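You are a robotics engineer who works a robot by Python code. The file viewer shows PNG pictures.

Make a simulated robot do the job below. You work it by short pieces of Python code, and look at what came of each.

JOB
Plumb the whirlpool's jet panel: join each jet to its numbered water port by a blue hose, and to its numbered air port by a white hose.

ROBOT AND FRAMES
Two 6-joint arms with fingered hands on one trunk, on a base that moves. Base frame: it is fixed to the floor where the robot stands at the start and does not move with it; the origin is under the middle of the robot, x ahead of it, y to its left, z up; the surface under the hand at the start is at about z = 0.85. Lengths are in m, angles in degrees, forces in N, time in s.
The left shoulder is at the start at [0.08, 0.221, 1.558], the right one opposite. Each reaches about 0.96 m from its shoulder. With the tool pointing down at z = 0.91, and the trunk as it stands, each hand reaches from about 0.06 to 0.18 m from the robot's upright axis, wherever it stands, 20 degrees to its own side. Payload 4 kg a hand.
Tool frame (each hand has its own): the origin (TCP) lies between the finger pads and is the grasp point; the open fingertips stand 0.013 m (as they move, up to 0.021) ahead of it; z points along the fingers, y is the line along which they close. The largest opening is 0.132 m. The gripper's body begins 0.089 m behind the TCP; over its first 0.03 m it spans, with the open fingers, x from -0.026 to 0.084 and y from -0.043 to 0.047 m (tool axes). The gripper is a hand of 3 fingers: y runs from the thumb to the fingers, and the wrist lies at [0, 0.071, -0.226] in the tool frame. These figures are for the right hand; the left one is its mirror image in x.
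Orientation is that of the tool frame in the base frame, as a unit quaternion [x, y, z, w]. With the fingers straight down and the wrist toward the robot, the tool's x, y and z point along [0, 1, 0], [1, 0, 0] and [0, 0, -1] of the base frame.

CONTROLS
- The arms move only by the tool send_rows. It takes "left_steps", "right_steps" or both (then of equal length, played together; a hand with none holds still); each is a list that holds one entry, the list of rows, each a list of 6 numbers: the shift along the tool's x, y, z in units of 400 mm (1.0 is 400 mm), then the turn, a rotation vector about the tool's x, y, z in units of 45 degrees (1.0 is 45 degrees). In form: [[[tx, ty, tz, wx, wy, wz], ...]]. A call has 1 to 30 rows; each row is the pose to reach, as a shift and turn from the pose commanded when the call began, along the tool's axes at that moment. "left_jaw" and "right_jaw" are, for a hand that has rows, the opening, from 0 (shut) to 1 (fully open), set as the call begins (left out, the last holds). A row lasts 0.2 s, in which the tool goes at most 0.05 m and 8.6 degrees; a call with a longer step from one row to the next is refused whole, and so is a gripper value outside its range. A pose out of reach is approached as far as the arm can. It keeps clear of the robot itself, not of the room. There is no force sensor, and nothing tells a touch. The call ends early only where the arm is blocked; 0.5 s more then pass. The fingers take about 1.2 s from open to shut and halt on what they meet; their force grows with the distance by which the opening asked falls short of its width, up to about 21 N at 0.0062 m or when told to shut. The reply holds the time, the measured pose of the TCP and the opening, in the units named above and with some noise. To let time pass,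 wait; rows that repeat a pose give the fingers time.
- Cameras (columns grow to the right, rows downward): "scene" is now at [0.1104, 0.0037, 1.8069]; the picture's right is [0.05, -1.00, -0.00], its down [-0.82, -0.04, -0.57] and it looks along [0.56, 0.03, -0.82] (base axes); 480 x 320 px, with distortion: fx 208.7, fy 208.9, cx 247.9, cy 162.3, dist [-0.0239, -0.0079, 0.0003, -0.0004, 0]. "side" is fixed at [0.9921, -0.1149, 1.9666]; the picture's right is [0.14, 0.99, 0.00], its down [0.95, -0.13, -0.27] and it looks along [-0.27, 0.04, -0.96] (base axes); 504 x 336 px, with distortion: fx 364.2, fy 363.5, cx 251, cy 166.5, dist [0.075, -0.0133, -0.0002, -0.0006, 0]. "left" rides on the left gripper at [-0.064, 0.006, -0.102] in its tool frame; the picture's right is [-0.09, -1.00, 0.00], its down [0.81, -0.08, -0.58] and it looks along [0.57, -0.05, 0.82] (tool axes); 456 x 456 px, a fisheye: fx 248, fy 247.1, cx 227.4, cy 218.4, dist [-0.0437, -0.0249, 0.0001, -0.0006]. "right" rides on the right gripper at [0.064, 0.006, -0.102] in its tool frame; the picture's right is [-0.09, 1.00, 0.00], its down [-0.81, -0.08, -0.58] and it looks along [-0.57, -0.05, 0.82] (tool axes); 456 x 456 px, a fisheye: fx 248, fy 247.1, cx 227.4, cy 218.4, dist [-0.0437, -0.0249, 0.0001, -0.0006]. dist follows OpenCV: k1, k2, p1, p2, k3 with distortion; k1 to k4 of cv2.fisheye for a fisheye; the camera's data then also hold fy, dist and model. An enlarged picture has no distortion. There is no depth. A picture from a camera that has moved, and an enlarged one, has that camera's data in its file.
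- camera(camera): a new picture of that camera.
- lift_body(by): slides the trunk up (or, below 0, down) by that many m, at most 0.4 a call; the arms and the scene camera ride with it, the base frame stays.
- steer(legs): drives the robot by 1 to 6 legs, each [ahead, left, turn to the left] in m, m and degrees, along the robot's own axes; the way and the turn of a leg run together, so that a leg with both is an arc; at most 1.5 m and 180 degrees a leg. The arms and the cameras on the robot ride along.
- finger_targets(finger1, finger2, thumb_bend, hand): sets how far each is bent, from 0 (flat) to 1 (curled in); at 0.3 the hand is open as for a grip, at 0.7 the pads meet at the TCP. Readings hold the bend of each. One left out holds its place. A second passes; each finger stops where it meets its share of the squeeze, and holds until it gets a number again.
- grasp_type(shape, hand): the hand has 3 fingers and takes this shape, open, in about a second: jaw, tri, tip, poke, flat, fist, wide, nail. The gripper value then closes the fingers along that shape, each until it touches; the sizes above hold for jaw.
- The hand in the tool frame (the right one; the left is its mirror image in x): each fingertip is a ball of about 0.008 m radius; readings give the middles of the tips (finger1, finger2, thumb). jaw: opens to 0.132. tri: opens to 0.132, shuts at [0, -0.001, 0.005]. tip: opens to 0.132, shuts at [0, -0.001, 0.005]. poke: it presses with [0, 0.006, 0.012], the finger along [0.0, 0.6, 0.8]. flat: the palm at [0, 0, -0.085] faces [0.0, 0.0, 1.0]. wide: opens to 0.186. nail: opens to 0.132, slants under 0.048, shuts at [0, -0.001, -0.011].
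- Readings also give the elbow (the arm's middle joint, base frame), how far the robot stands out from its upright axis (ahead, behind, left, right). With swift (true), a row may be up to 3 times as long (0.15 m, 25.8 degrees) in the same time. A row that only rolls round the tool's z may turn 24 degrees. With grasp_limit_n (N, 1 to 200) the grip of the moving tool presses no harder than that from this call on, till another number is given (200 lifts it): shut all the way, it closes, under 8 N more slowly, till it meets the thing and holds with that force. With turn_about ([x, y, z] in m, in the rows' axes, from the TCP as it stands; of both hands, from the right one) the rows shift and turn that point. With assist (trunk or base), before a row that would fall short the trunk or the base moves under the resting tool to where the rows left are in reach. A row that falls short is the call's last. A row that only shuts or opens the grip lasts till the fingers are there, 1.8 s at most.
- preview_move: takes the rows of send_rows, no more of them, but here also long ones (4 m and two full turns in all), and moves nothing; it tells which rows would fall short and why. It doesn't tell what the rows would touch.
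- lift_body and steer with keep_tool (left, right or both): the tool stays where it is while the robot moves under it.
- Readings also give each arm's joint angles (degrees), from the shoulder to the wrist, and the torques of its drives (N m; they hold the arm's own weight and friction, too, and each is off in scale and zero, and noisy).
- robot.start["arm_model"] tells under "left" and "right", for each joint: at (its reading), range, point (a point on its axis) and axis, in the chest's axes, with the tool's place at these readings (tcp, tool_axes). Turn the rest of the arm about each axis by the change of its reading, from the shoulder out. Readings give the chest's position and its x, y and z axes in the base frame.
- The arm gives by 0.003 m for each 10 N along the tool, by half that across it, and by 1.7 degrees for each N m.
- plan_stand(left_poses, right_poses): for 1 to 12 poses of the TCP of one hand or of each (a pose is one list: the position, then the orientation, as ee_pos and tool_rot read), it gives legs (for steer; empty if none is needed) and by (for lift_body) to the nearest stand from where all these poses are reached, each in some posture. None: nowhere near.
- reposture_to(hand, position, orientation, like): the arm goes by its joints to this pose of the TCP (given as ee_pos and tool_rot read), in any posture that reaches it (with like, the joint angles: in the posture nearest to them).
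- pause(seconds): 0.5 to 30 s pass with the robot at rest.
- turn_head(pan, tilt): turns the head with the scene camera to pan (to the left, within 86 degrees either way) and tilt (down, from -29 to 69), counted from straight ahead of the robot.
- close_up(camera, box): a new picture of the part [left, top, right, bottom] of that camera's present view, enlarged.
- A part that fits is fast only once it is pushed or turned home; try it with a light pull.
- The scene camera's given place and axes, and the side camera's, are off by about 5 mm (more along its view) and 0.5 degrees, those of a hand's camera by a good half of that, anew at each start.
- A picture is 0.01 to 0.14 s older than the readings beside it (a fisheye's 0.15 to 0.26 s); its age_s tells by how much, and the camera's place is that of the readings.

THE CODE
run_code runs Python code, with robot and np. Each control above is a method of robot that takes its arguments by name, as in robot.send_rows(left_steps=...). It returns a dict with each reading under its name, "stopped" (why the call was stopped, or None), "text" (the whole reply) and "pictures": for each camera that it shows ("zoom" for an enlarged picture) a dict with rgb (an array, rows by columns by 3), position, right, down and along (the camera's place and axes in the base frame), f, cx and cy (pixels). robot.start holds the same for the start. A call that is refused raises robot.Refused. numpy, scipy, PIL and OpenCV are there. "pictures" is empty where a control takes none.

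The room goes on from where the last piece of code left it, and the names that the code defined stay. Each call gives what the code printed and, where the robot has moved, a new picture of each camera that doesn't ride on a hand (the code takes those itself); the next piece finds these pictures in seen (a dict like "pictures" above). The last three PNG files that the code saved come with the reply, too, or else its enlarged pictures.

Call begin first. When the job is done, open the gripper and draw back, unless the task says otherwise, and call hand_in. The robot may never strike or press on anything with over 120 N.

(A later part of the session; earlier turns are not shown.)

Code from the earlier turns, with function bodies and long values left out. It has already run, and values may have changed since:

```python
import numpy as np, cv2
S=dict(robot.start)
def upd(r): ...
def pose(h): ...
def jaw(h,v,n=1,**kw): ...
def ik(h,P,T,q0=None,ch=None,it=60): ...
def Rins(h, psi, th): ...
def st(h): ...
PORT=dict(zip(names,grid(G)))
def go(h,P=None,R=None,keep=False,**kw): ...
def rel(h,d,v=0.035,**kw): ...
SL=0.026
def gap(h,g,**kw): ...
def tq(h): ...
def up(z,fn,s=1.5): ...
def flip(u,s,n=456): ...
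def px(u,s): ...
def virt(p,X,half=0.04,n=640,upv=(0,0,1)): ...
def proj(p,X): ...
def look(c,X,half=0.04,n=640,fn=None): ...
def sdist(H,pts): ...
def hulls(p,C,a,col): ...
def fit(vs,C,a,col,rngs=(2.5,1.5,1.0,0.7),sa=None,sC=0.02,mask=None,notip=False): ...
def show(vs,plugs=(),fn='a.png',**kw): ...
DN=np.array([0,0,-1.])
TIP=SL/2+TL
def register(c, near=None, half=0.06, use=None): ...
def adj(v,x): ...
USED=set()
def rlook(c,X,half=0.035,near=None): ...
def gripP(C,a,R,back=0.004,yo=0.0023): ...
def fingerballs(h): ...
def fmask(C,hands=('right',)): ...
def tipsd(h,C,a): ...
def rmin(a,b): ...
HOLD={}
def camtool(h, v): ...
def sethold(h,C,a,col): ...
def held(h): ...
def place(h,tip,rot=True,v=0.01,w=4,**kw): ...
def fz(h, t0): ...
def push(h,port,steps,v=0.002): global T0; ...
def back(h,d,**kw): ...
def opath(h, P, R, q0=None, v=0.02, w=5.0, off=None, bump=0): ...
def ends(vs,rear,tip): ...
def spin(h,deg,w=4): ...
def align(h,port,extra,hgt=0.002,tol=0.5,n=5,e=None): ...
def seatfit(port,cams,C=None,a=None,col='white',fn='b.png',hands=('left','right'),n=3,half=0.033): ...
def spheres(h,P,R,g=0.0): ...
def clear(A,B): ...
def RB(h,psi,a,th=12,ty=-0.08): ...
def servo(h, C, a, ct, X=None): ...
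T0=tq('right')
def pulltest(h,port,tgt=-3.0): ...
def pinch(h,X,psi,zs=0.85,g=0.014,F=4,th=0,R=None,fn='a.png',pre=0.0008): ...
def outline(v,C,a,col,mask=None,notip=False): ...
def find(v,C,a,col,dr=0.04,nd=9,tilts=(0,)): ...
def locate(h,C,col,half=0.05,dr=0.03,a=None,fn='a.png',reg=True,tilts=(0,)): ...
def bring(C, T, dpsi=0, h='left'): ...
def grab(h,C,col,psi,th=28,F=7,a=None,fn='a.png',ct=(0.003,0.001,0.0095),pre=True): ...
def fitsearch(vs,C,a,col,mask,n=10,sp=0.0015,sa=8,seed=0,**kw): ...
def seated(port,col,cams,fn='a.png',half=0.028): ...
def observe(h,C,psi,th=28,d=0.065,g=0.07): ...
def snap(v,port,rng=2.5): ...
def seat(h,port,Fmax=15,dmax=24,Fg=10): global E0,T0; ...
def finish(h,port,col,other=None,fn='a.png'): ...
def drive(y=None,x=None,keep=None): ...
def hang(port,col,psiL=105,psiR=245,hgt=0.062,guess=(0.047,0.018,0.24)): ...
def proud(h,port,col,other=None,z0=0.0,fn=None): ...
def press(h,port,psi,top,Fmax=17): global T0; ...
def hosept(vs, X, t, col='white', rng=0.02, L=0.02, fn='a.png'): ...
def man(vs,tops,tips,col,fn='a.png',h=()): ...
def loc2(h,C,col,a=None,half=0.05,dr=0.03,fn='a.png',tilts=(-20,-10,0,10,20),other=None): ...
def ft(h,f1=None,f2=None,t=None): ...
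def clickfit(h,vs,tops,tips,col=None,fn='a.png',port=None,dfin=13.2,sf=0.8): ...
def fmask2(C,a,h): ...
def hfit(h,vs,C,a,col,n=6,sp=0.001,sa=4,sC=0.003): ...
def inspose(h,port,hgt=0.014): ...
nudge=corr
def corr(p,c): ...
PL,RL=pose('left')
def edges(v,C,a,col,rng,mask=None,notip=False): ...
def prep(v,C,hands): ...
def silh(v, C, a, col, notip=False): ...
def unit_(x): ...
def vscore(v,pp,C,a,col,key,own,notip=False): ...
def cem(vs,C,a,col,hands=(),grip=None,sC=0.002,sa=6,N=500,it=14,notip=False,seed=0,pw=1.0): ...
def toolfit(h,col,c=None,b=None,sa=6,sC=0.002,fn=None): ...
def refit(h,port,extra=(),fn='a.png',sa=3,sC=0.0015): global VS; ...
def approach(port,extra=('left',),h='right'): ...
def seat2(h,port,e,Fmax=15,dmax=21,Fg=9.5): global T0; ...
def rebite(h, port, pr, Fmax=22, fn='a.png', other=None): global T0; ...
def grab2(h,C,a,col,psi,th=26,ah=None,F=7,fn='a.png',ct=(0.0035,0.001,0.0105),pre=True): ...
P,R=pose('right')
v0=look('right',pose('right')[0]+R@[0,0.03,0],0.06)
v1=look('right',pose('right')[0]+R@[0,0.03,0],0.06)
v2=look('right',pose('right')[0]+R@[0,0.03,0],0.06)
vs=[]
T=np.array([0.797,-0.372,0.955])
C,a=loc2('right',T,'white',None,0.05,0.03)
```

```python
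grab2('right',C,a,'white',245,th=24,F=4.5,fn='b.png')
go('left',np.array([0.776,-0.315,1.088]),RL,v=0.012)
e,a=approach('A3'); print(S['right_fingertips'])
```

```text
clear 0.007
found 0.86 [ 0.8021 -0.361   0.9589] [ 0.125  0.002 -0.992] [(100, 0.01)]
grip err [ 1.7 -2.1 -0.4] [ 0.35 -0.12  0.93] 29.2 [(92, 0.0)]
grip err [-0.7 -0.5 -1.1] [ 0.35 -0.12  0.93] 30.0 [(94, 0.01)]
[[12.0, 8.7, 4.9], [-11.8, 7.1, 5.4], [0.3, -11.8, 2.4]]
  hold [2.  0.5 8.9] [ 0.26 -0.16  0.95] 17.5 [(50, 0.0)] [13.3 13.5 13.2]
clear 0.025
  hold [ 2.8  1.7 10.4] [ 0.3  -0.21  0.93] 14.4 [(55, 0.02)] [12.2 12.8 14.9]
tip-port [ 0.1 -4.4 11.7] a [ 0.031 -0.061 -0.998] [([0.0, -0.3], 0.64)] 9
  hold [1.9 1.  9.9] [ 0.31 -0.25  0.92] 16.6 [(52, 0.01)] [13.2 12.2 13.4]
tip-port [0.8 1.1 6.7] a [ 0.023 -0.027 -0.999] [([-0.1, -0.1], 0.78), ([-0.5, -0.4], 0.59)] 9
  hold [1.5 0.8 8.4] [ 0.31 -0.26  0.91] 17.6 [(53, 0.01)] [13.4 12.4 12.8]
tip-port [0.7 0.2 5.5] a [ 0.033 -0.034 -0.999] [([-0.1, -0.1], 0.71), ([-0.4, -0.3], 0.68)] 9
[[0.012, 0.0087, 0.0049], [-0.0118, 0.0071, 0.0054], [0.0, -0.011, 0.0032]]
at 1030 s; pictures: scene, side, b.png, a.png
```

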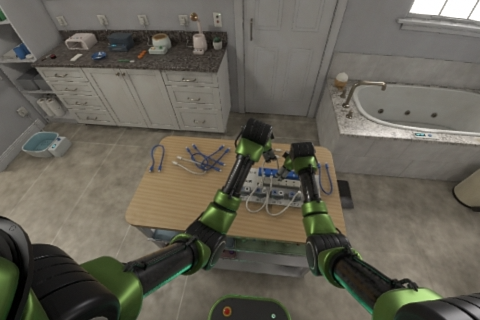

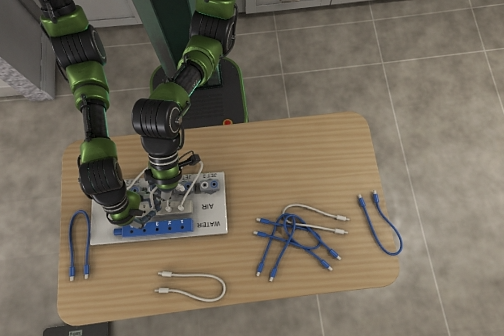

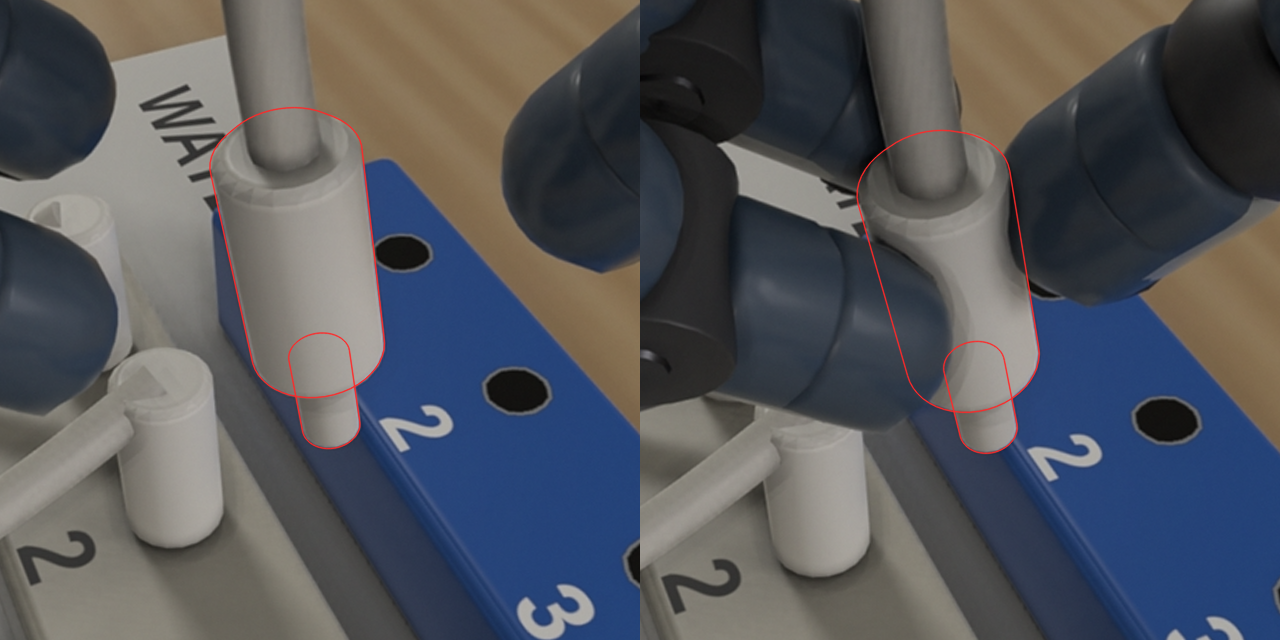

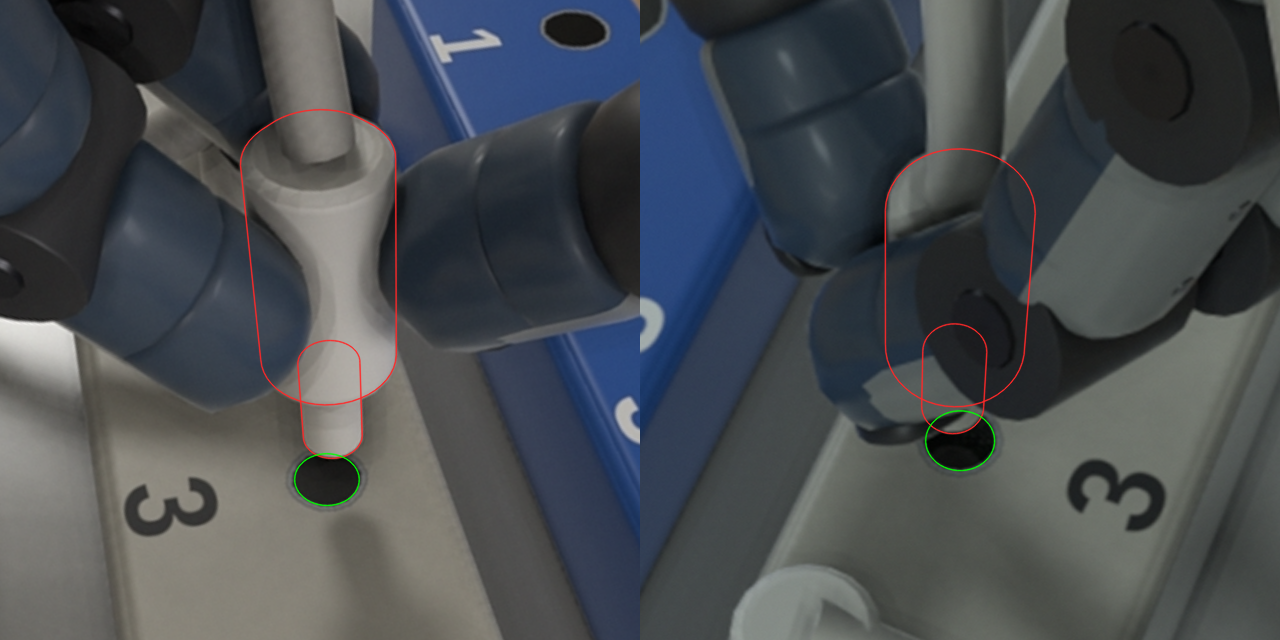

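```python
def enter(h,port,e,a,extra=(),fn='a.png'):
    global T0
    nudge(h,e,a,0.0025,rot=False,gain=0.8); e,a=refit(h,port,(),fn=None,sa=2,sC=0.001)
    if np.hypot(*e[:2])>1.0:
        nudge(h,e,a,0.0025,rot=False,gain=0.7); e,a=refit(h,port,(),fn=None,sa=2,sC=0.001)
    T0=tq(h); rel(h,[-e[0]*0.0005,-e[1]*0.0005,-(e[2]+3.5)/1000],v=0.0015); print('F',fz(h,T0))
    X=PORT[port]+[0,0,0.01]; vs=[snap(rlook(c,X,0.025),port) for c in (h,)+tuple(extra)]
    show(vs,[(PORT[port]+[0,0,TIP-0.0035],DN,HOLD[h][2])],fn)
enter('right','A3',e,a,('left',))
```

```text
hold [1.4 0.9 7.9] [ 0.31 -0.27  0.91] 17.2 [(50, 0.02)] [13.3 13.  12.8]
tip-port [0.6 0.6 4. ] a [ 0.043 -0.031 -0.999] [([-0.1, 0.0], 0.58)] 8
F [ 0.2 -0.4 -2.8]
at 1035 s; pictures: scene, side, a.png
```

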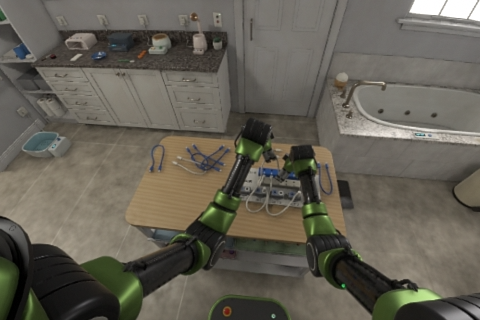

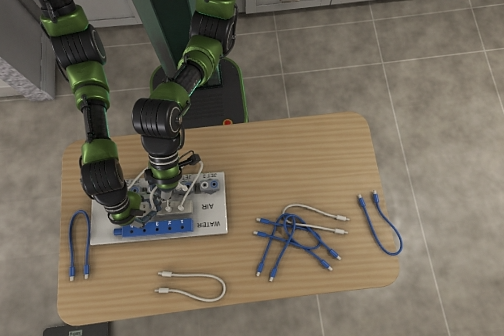

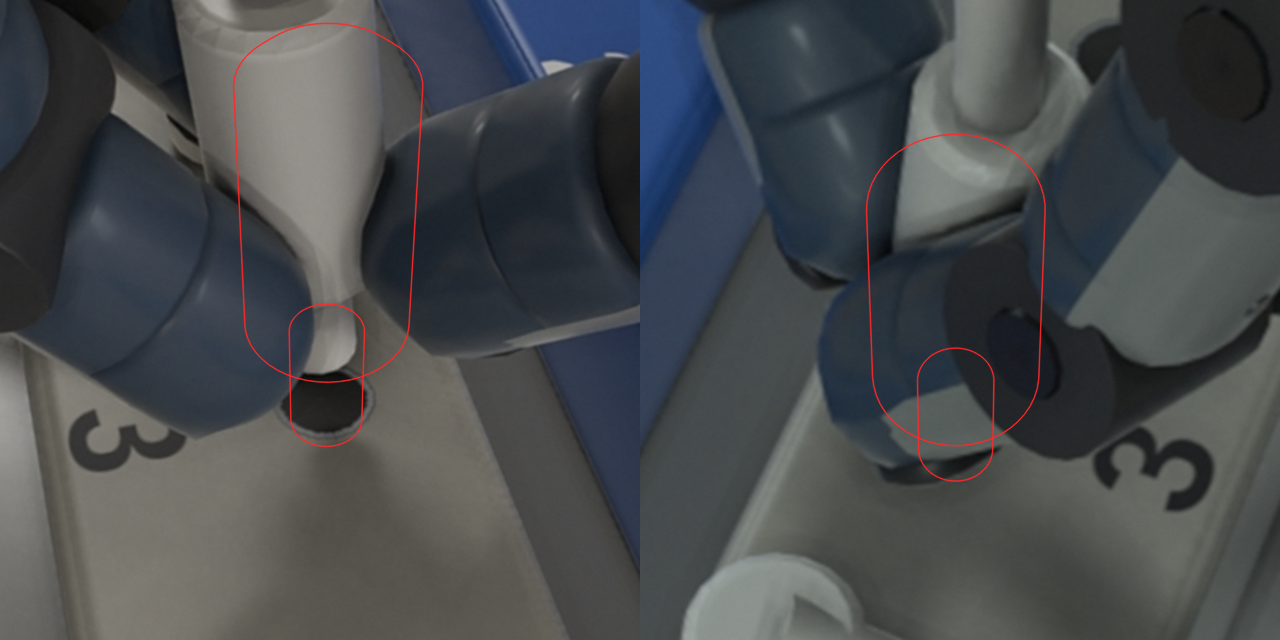

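```python
rel('right',[0,0,0.015],v=0.005); gap('right',0.04,grasp_limit_n=10); jaw('right',0.04/0.132,n=2); back('right',[0.03,0,-0.005],v=0.008)
observe('right',T,245,d=0.07,g=0.07); go('left',np.array([0.776,-0.335,1.10]),RL,v=0.012); upd(robot.pause(seconds=1.5))
C,a=loc2('right',T,'white',None,0.05,0.03); print(pose('left')[0])
```

```text
found 0.74 [ 0.7931 -0.3711  0.9509] [ 0.154 -0.059 -0.986] [(103, 0.01)]
[ 0.7767 -0.3362  1.1002]
at 1051 s; pictures: scene, side, a.png
```

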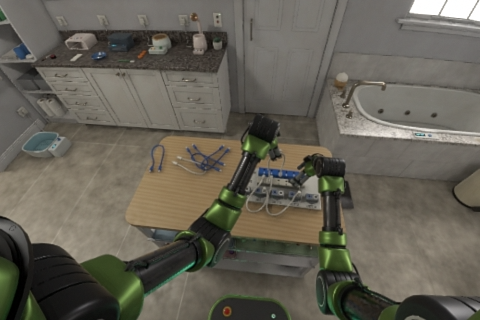

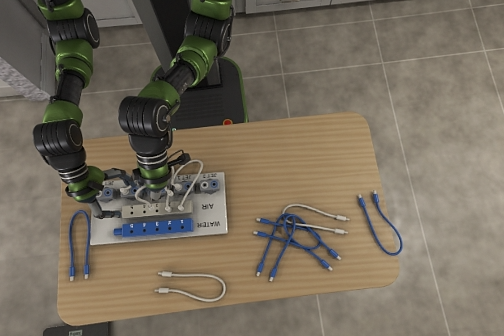

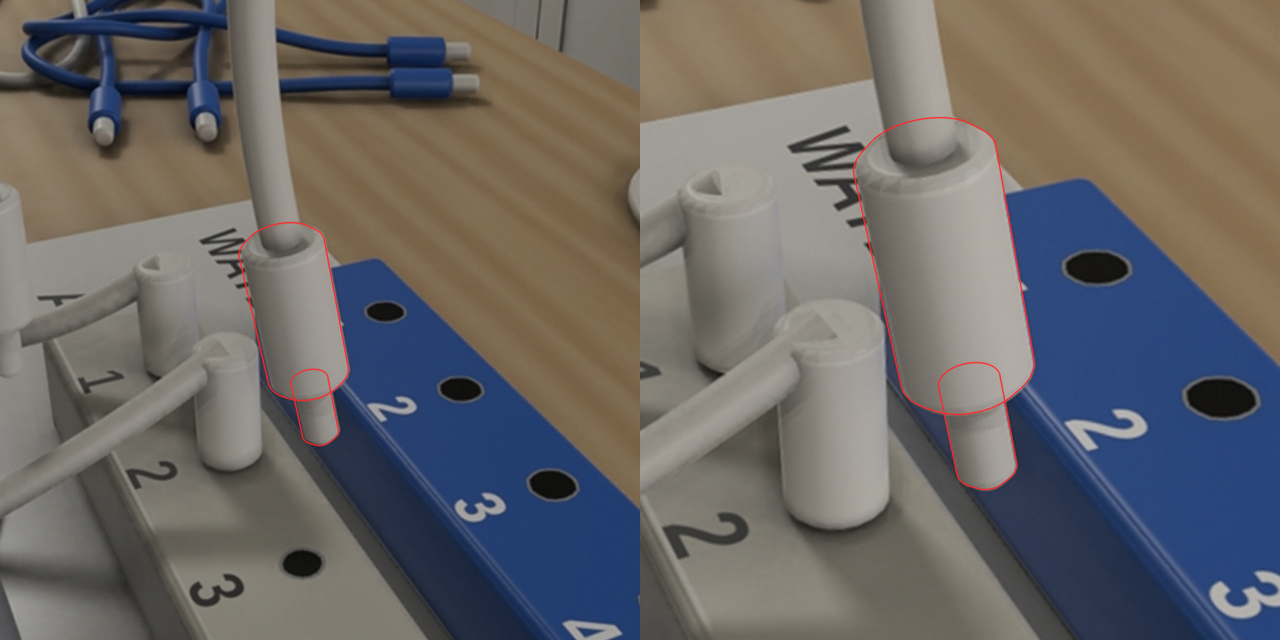

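```python
grab2('right',C,a,'white',245,th=25,F=5.5,fn='b.png')
go('left',np.array([0.776,-0.318,1.062]),RL,v=0.012)
e,a=approach('A3'); print(S['right_fingertips'])
go('left',np.array([0.776,-0.318,1.047]),RL,v=0.008)
enter('right','A3',e,a,('left',),'c.png')
```

```text
clear 0.025
found 0.79 [ 0.7941 -0.3711  0.9504] [ 0.153 -0.066 -0.986] [(103, 0.02)]
grip err [-1.6  0.3 -0.5] [ 0.42 -0.17  0.89] 24.7 [(97, 0.02)]
[[12.0, 10.2, 4.2], [-12.6, 10.2, 5.5], [-0.9, -11.0, 3.5]]
  hold [1.9 2.2 9.6] [ 0.33 -0.18  0.93] 16.6 [(56, 0.02)] [13.7 13.8 14.2]
clear 0.045
  hold [1.4 2.3 9.5] [ 0.35 -0.17  0.92] 16.7 [(53, 0.01)] [13.5 13.3 14.2]
tip-port [-0.8 -1.7 11.3] a [-0.009 -0.02  -1.   ] [([-0.1, -0.2], 0.82)] 9
  hold [1.5 3.5 9.3] [ 0.35 -0.19  0.92] 17.1 [(58, 0.01)] [13.1 12.8 14.8]
tip-port [0.3 0.6 4.3] a [ 0.013 -0.016 -1.   ] [([-0.2, -0.1], 0.61), ([-0.4, -0.4], 0.57)] 8
[[0.0122, 0.0099, 0.0051], [-0.0126, 0.0102, 0.0055], [0.0001, -0.0105, 0.0036]]
  hold [ 1.5  3.9 10.1] [ 0.27 -0.24  0.93] 11.7 [(55, 0.03)] [12.8 11.7 15.2]
tip-port [0.8 0.7 3.5] a [ 0.094  0.034 -0.995] [([-0.1, -0.3], 0.6)] 9
  hold [ 2.7  0.5 10.5] [ 0.3  -0.24  0.92] 10.4 [(53, 0.0)] [13.8 13.7 12. ]
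tip-port [1.1 0.8 1.4] a [ 0.073  0.007 -0.997] [([-0.3, -0.2], 0.53)] 8
F [0.3 0.3 0.4]
at 1088 s; pictures: scene, side, b.png, a.png, c.png
```

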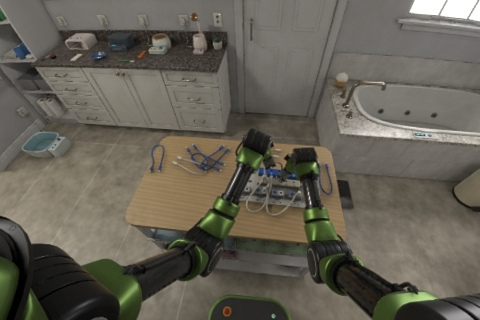

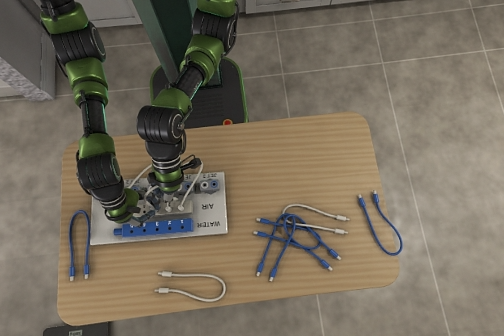

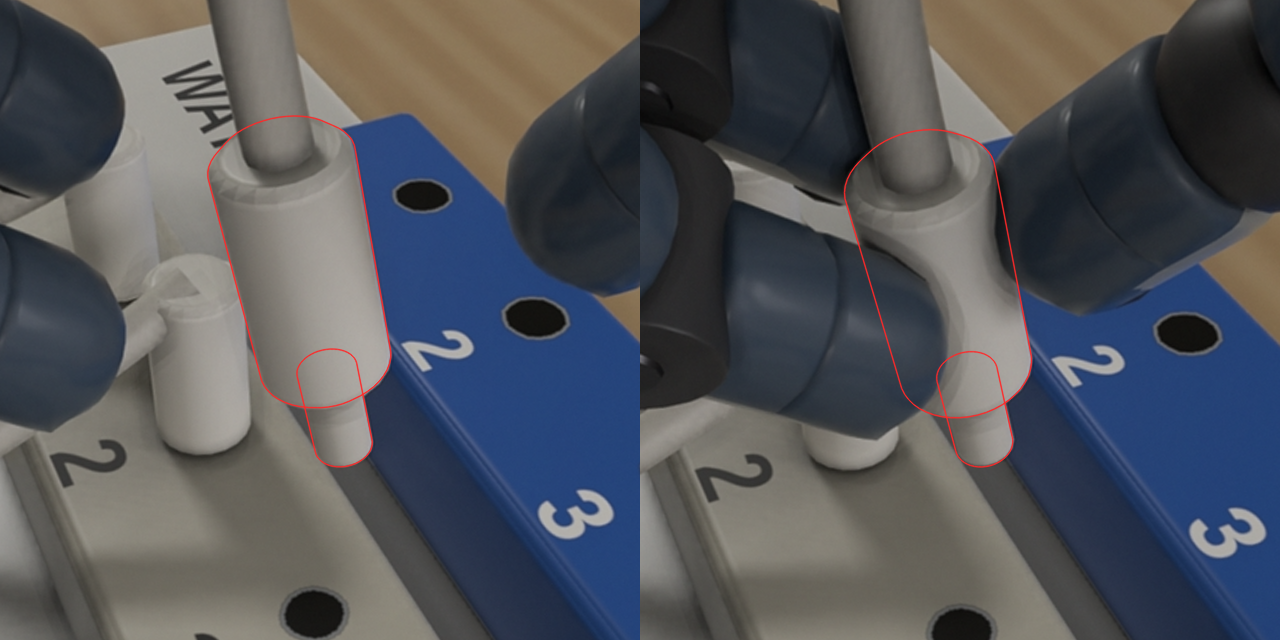

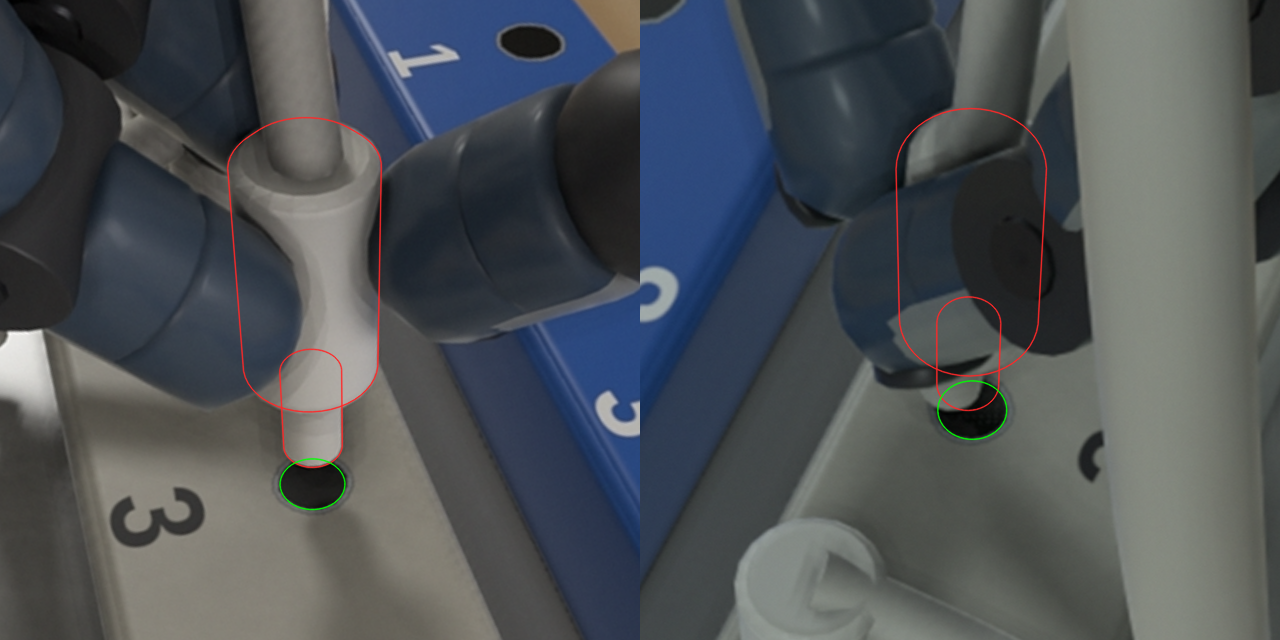

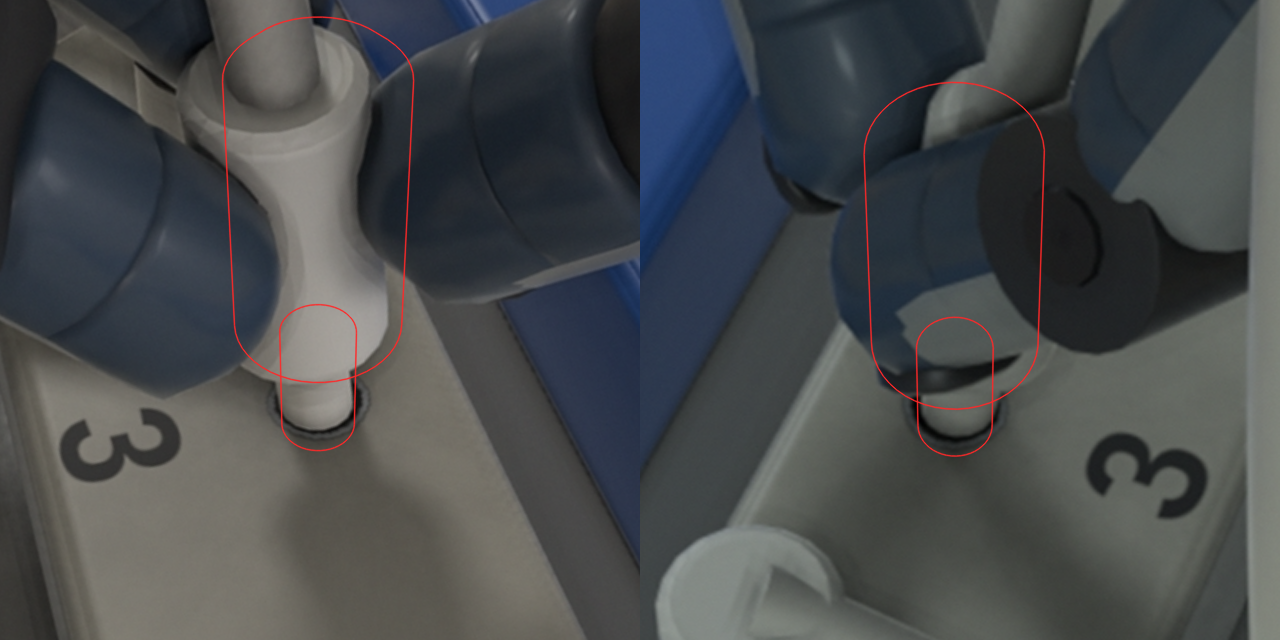

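```python
def drivein(h,port,d=3.5,Fmax=15,dmax=21,Fg=9.5):
    jaw(h,0,n=1,grasp_limit_n=Fg); log=[]
    while d<dmax:
        s=2 if d<12 else 1.5
        rel(h,[0,0,-s/1000],v=0.002); d+=s
        F=fz(h,T0); log.append((round(d),float(F[2])))
        if d>15 and F[2]>Fmax: break
    print('push',log,F,(np.array(S[h+'_fingertips'])*1000).round(1).tolist())
rel('right',[0.0021,-0.0008,-0.001],v=0.002)
drivein('right','A3',4.5)
seated('A3','white',('right','left'))
```

```text
push [(6, 3.4), (8, 4.2), (10, 4.9), (12, 7.7), (14, 9.0), (16, 11.2), (17, 12.8), (18, 14.7), (20, 13.9), (22, 15.3)] [-3.6 -1.1 15.3] [[12.2, 9.7, 4.8], [-12.5, 8.1, 4.5], [0.6, -8.0, 2.6]]
at 1102 s; pictures: scene, side, a.png
```

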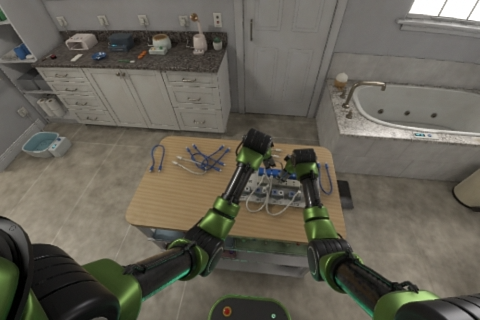

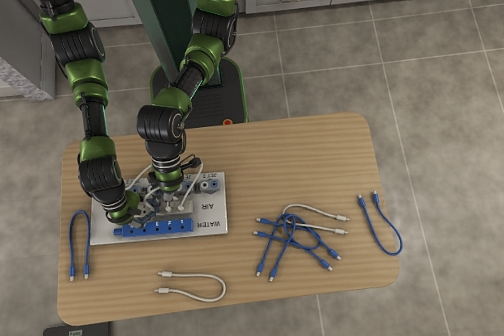

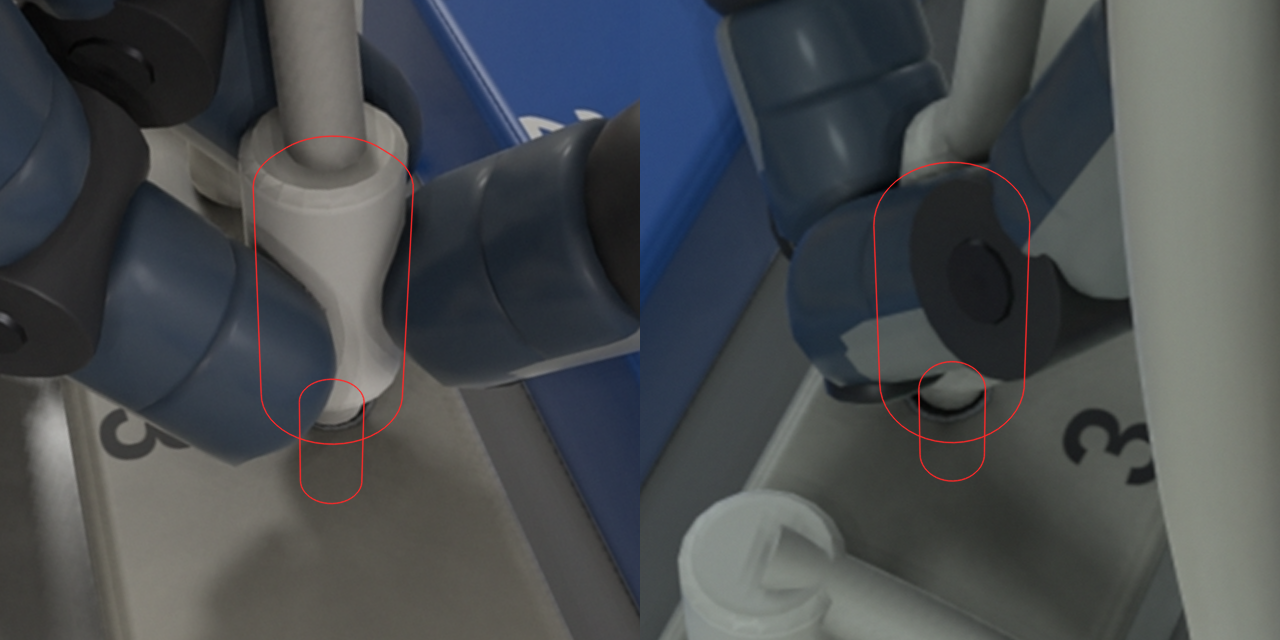

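```python
jaw('right',0,n=2,grasp_limit_n=12.5)
for i in range(4):
    rel('right',[0,0,-0.0015],v=0.002); F=fz('right',T0); Tp=np.array(S['right_fingertips'])*1000; g=Tp[:2,1].mean()-Tp[2,1]; print(F,round(g,1))
    if g<14 or F[2]>22: break
seated('A3','white',('right','left'))
```

```text
[-3.9 -1.4 15.3] 16.0
[-4.1 -1.7 17.8] 16.6
[-3.1 -1.3 18.4] 16.8
[-0.7 -2.5 18. ] 14.3
at 1110 s; pictures: scene, side, a.png
```

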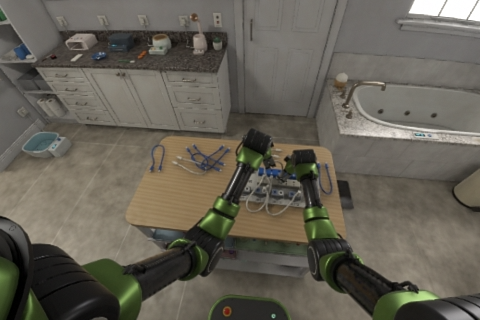

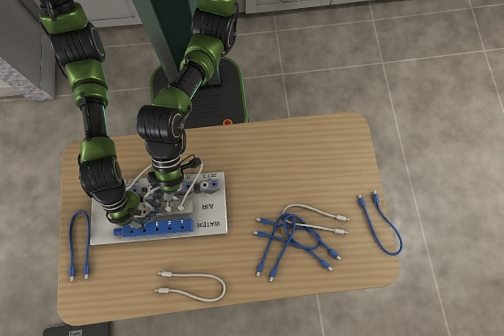

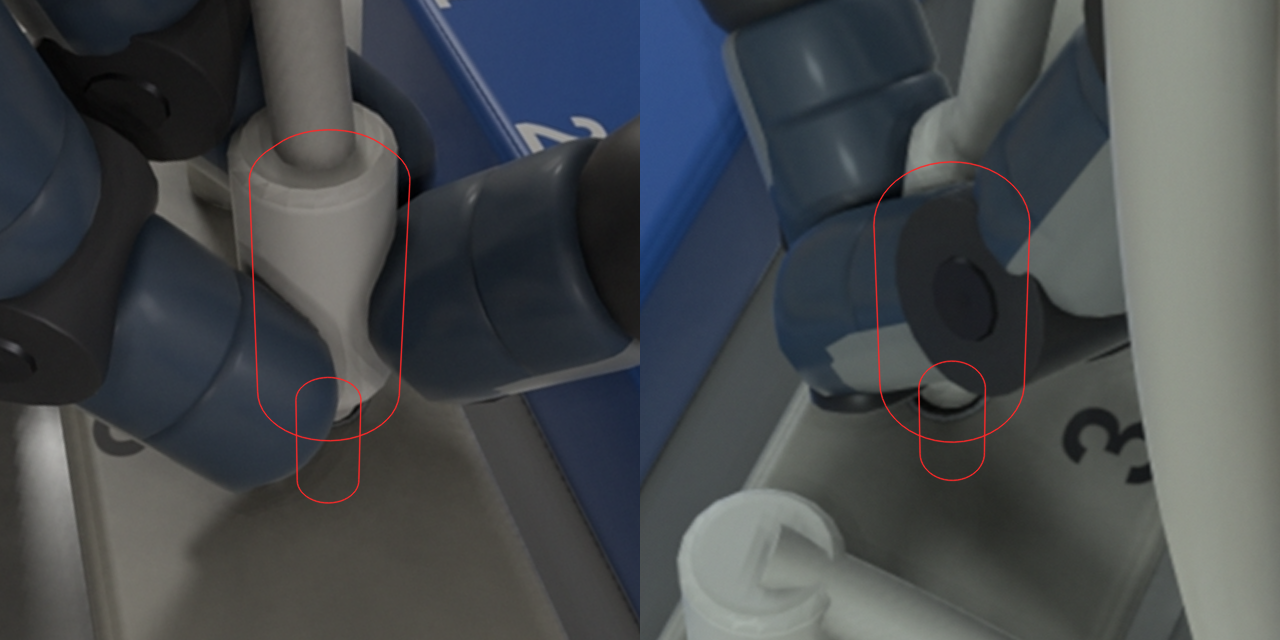

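```python
rel('left',[0,0,-0.008],v=0.004)
rel('right',[0,0,0.0045],v=0.002); print(fz('right',T0))
gap('right',0.014,grasp_limit_n=10); jaw('right',0.014/0.132,n=2); print(S['right_fingertips'])
X=PORT['A3']+[0,0,0.014]; vs=[rlook(c,X,0.028) for c in ('right','left')]
C,a,sc=cem(vs[:1],PORT['A3']+[0,0,0.018],DN,'white',('right',),None,0.002,4,notip=True); print((C-PORT['A3'])*1000,a,sc)
show(vs,[(C,a,'white')],ports=['A3'])
```

```text
[ 1.6 -0.3 10.2]
[[0.0123, 0.0149, 0.0043], [-0.0117, 0.0149, 0.0053], [0.0, -0.0172, 0.0048]]
[-0.488  -0.3441 18.2112] [ 0.0018 -0.0003 -1.    ] 17.1
at 1120 s; pictures: scene, side, a.png
```

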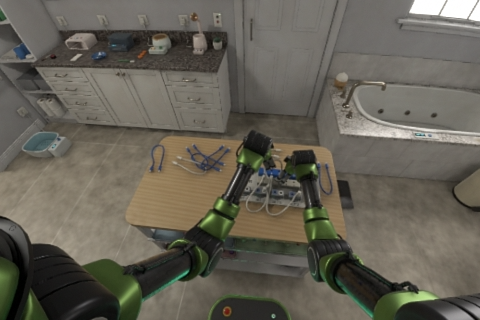

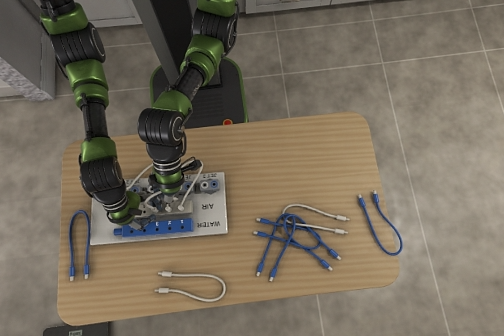

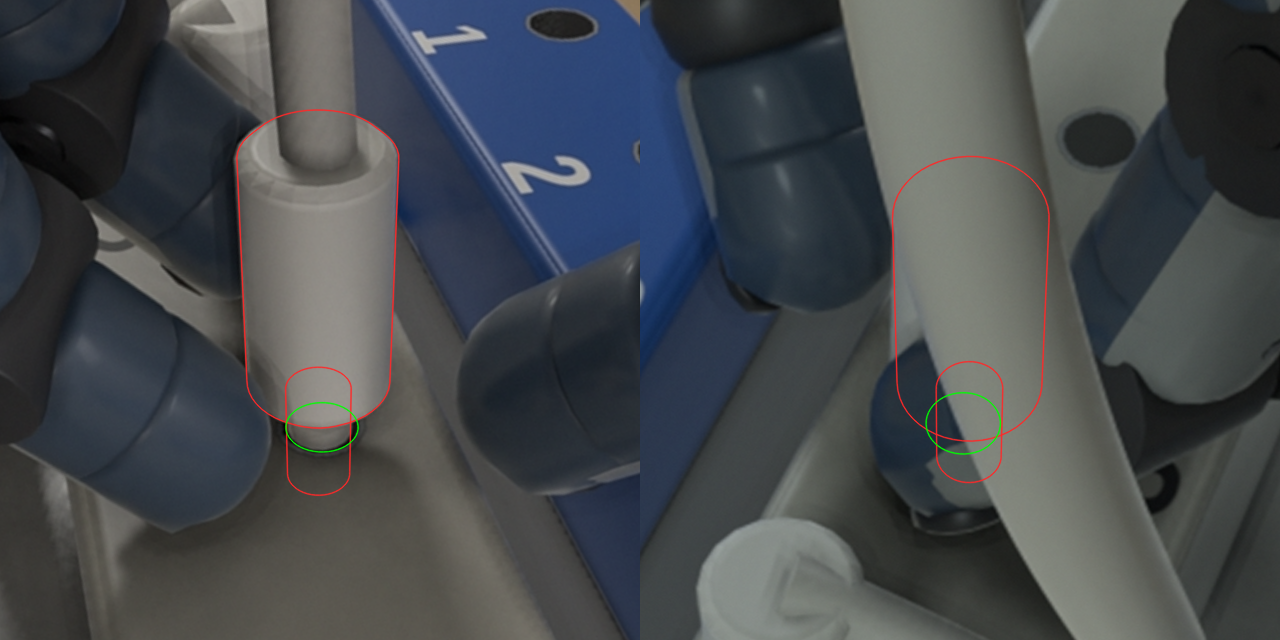

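```python
def topress(h,port,pr,Fmax=24,fn='a.png',other=None,col=None,n=16):
    global T0
    USED.add(port); col=col or HOLD[h][2]
    gap(h,0.02,grasp_limit_n=10)
    top_=PORT[port]+[0,0,SL+pr]; ct=np.array([0,0.001,0.005]); P,R=pose(h)
    go(h,top_+[0,0,0.0125]-R@ct,v=0.005)
    d,m=servo(h,top_+[0,0,0.0125],DN,ct); rel(h,d*0.8,v=0.004)
    v0=rlook(h,PORT[port]+[0,0,0.02],0.032)
    C,a,sc=cem([v0],PORT[port]+[0,0,SL/2+pr],DN,col,(h,),None,0.002,4,notip=True); print('stands',((C-PORT[port]-[0,0,SL/2])*1000).round(1),a.round(2),sc)
    if sc<5: show([v0],[(C,a,col)],fn); return False
    jaw(h,0,n=4,grasp_limit_n=21); T0=tq(h); log=[]
    for i in range(n):
        rel(h,[0,0,-0.0015],v=0.002); F=fz(h,T0); log.append(float(F[2]))
        if F[2]>Fmax: break
    print('press',log,F,(np.array(S[h+'_fingertips'])*1000).round(1).tolist())
    vs=[v0]+[rlook(c,PORT[port]+[0,0,0.02],0.032) for c in ((h,other) if other else (h,))]
    show(vs,[(PORT[port]+[0,0,SL/2],DN,col)],fn); return True
topress('right','A3',0.005)
```

```text
stands [-0.5 -0.9  5.6] [ 0.    0.02 -1.  ] 17.9
press [1.9, 4.0, 5.8, 8.0, 9.7, 10.8, 11.4, 12.8, 12.4, 15.6, 14.2, 14.1, 14.9, 18.3, 19.0, 18.4] [-0.6 -2.5 18.4] [[11.2, 0.2, 3.5], [-11.8, 0.3, 4.1], [0.1, -2.6, 2.9]]
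at 1146 s; pictures: scene, side, a.png
```

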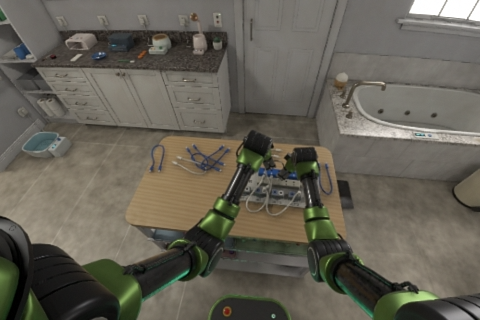

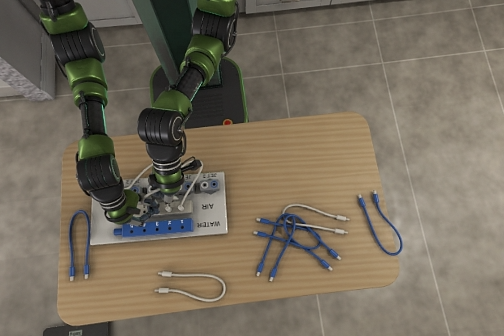

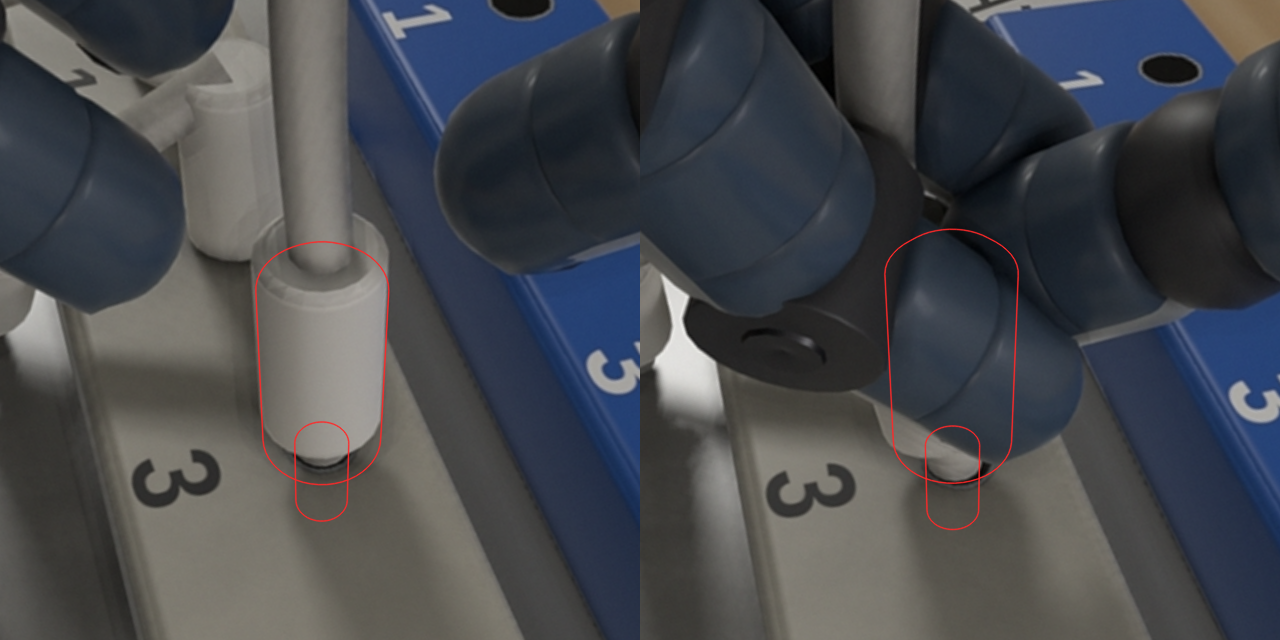

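```python
rel('right',[0,0,0.010],v=0.002); print(fz('right',T0))
gap('right',0.02,grasp_limit_n=10); jaw('right',0.02/0.132,n=2); print(S['right_fingertips'])
def stands(h,port,col,pr=0.004,fn='a.png',other=None,sa=5):
    X=PORT[port]+[0,0,0.016]; vs=[snap(rlook(c,X,0.03),port) if port[0]=='J' else rlook(c,X,0.03) for c in ((h,other) if other else (h,))]
    C,a,sc=cem(vs[:1],PORT[port]+[0,0,SL/2+pr],DN,col,(h,),None,0.0025,sa,notip=True)
    C2,a2,q=fit(vs[:1],C,a,col,mask=fmask(C,(h,)),notip=True,sa=2,sC=0.001,rngs=(0.6,0.5))
    # the spigot must pass through the hole: slide along the ray to put the axis on the port
    o=vs[0]['position']; ks=np.linspace(0.95,1.05,201); Cs=o+(C2-o)*ks[:,None]; ds=np.linalg.norm(np.cross(PORT[port]-Cs,a2),axis=1); j=np.argmin(ds**2/0.0005**2+((ks-1)*np.linalg.norm(C2-o))**2/0.002**2)
    p=((PORT[port]-Cs[j])@a2-SL/2)*1000
    print(port,'proud %.1f'%p,((C2-PORT[port]-[0,0,SL/2])*1000).round(1),a2.round(2),sc,q)
    if fn: show(vs,[(C2,a2,col)],fn,ports=[port])
    return p/1000,a2
stands('right','A3','white',other='left')
```

```text
[ 4.4 -1.7  2. ]
[[0.0116, 0.0179, 0.0053], [-0.0119, 0.0182, 0.0048], [-0.0002, -0.0183, 0.0039]]
A3 proud 6.9 [-2.8  1.6  6.7] [ 0.11 -0.09 -0.99] 10.4 [(69, 0.01)]
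at 1155 s; pictures: scene, side, a.png
```

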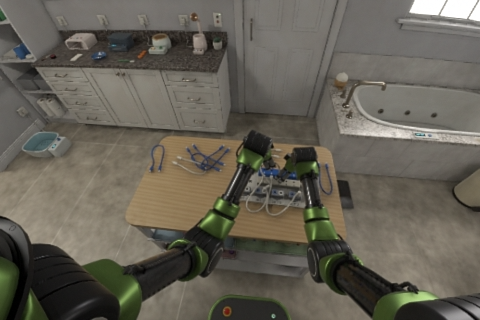

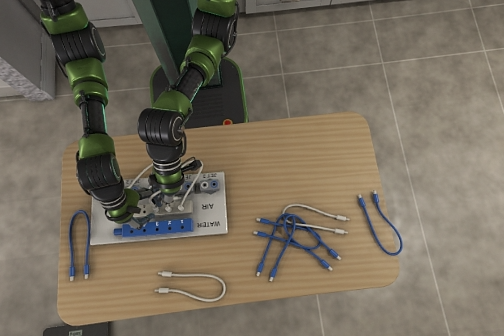

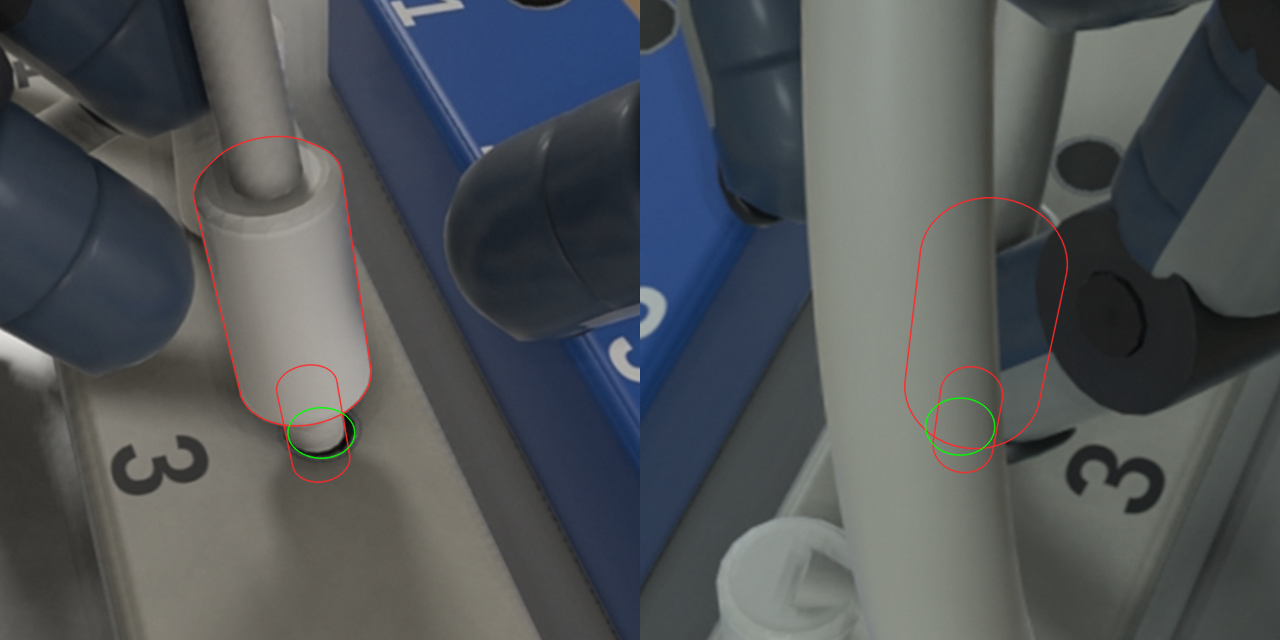

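```python
gap('right',0.04,grasp_limit_n=10); back('right',[0.03,0,-0.008],v=0.006)
observe('right',PORT['A3']+[0,0,0.02],245,th=30,d=0.05,g=0.04)
print(pose('left')[0])
go('left',np.array([0.77,-0.29,1.015]),RL,v=0.006); go('left',np.array([0.765,-0.265,0.99]),RL,v=0.006)
pr,a=stands('right','A3','white',0.006,other='left')
look('side',[0.76,-0.31,0.92],0.16,800,'b.png')
```

```text
[ 0.7756 -0.3187  1.0379]
A3 proud 7.3 [-3.   1.9  7.1] [ 0.11 -0.09 -0.99] 11.2 [(72, 0.05)]
at 1171 s; pictures: scene, side, a.png, b.png
```

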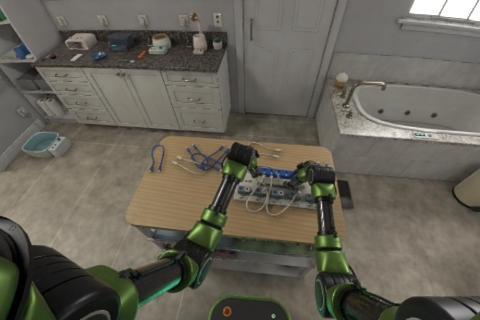

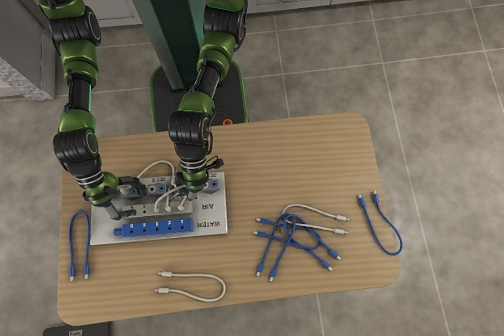

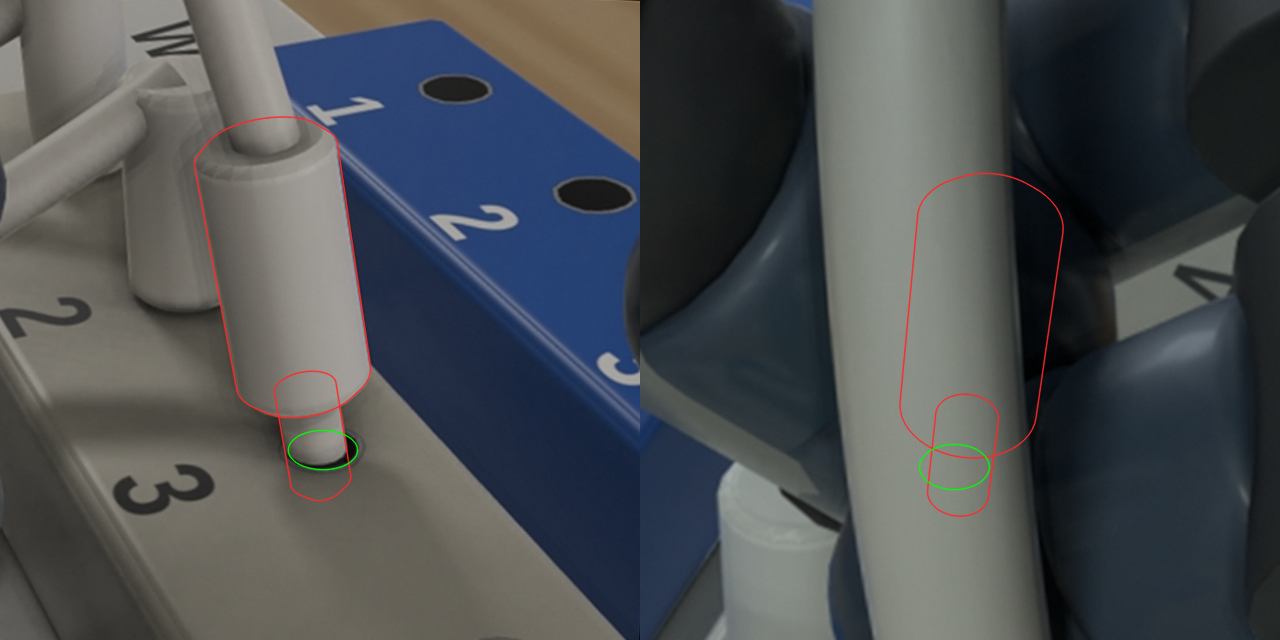

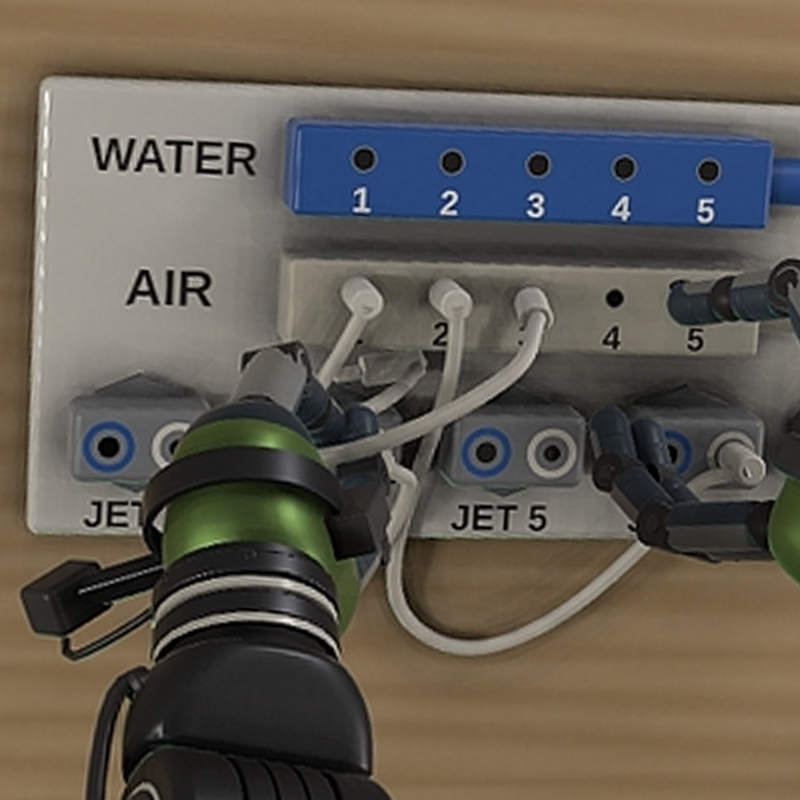

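```python
go('left',np.array([0.785,-0.293,1.025]),RL,v=0.006)
jaw('right',0.002/0.132,n=4,grasp_limit_n=200); print(S['right_fingertips'])
ft('right',0.705,0.705,0.705); ft('right',0.71,0.71,0.705)
gap('right',0.03,grasp_limit_n=200)
pr,a=stands('right','A3','white',0.006)
R=Rins('right',250,0); Pt=PORT['A3']+[0,0,0.048]
print(clear(spheres('right',Pt,R,0.03),spheres('left',*pose('left'))),ik('right',Pt,R))
```

```text
[[0.0116, 0.0009, 0.0043], [-0.0112, 0.0008, 0.0048], [-0.0007, -0.0038, 0.0015]]
tips [[11.8, 7.5, 5.2], [-11.8, 8.6, 4.8], [0.2, -10.6, 4.1]] [0.7, 0.7, 0.7]
tips [[11.6, 6.0, 4.2], [-12.7, 6.5, 3.8], [0.2, -10.6, 4.1]] [0.71, 0.71, 0.7]
A3 proud 7.5 [-2.6  2.5  7.4] [ 0.08 -0.13 -0.99] 12.0 [(72, 0.08)]
0.01296269377616753 (array([ -16.368 ,   24.9855,    0.    ,   74.9012,  -24.0652,  -67.6468, -141.3312]), np.float64(2.7651325076760334e-06))
at 1182 s; pictures: scene, side, a.png
```

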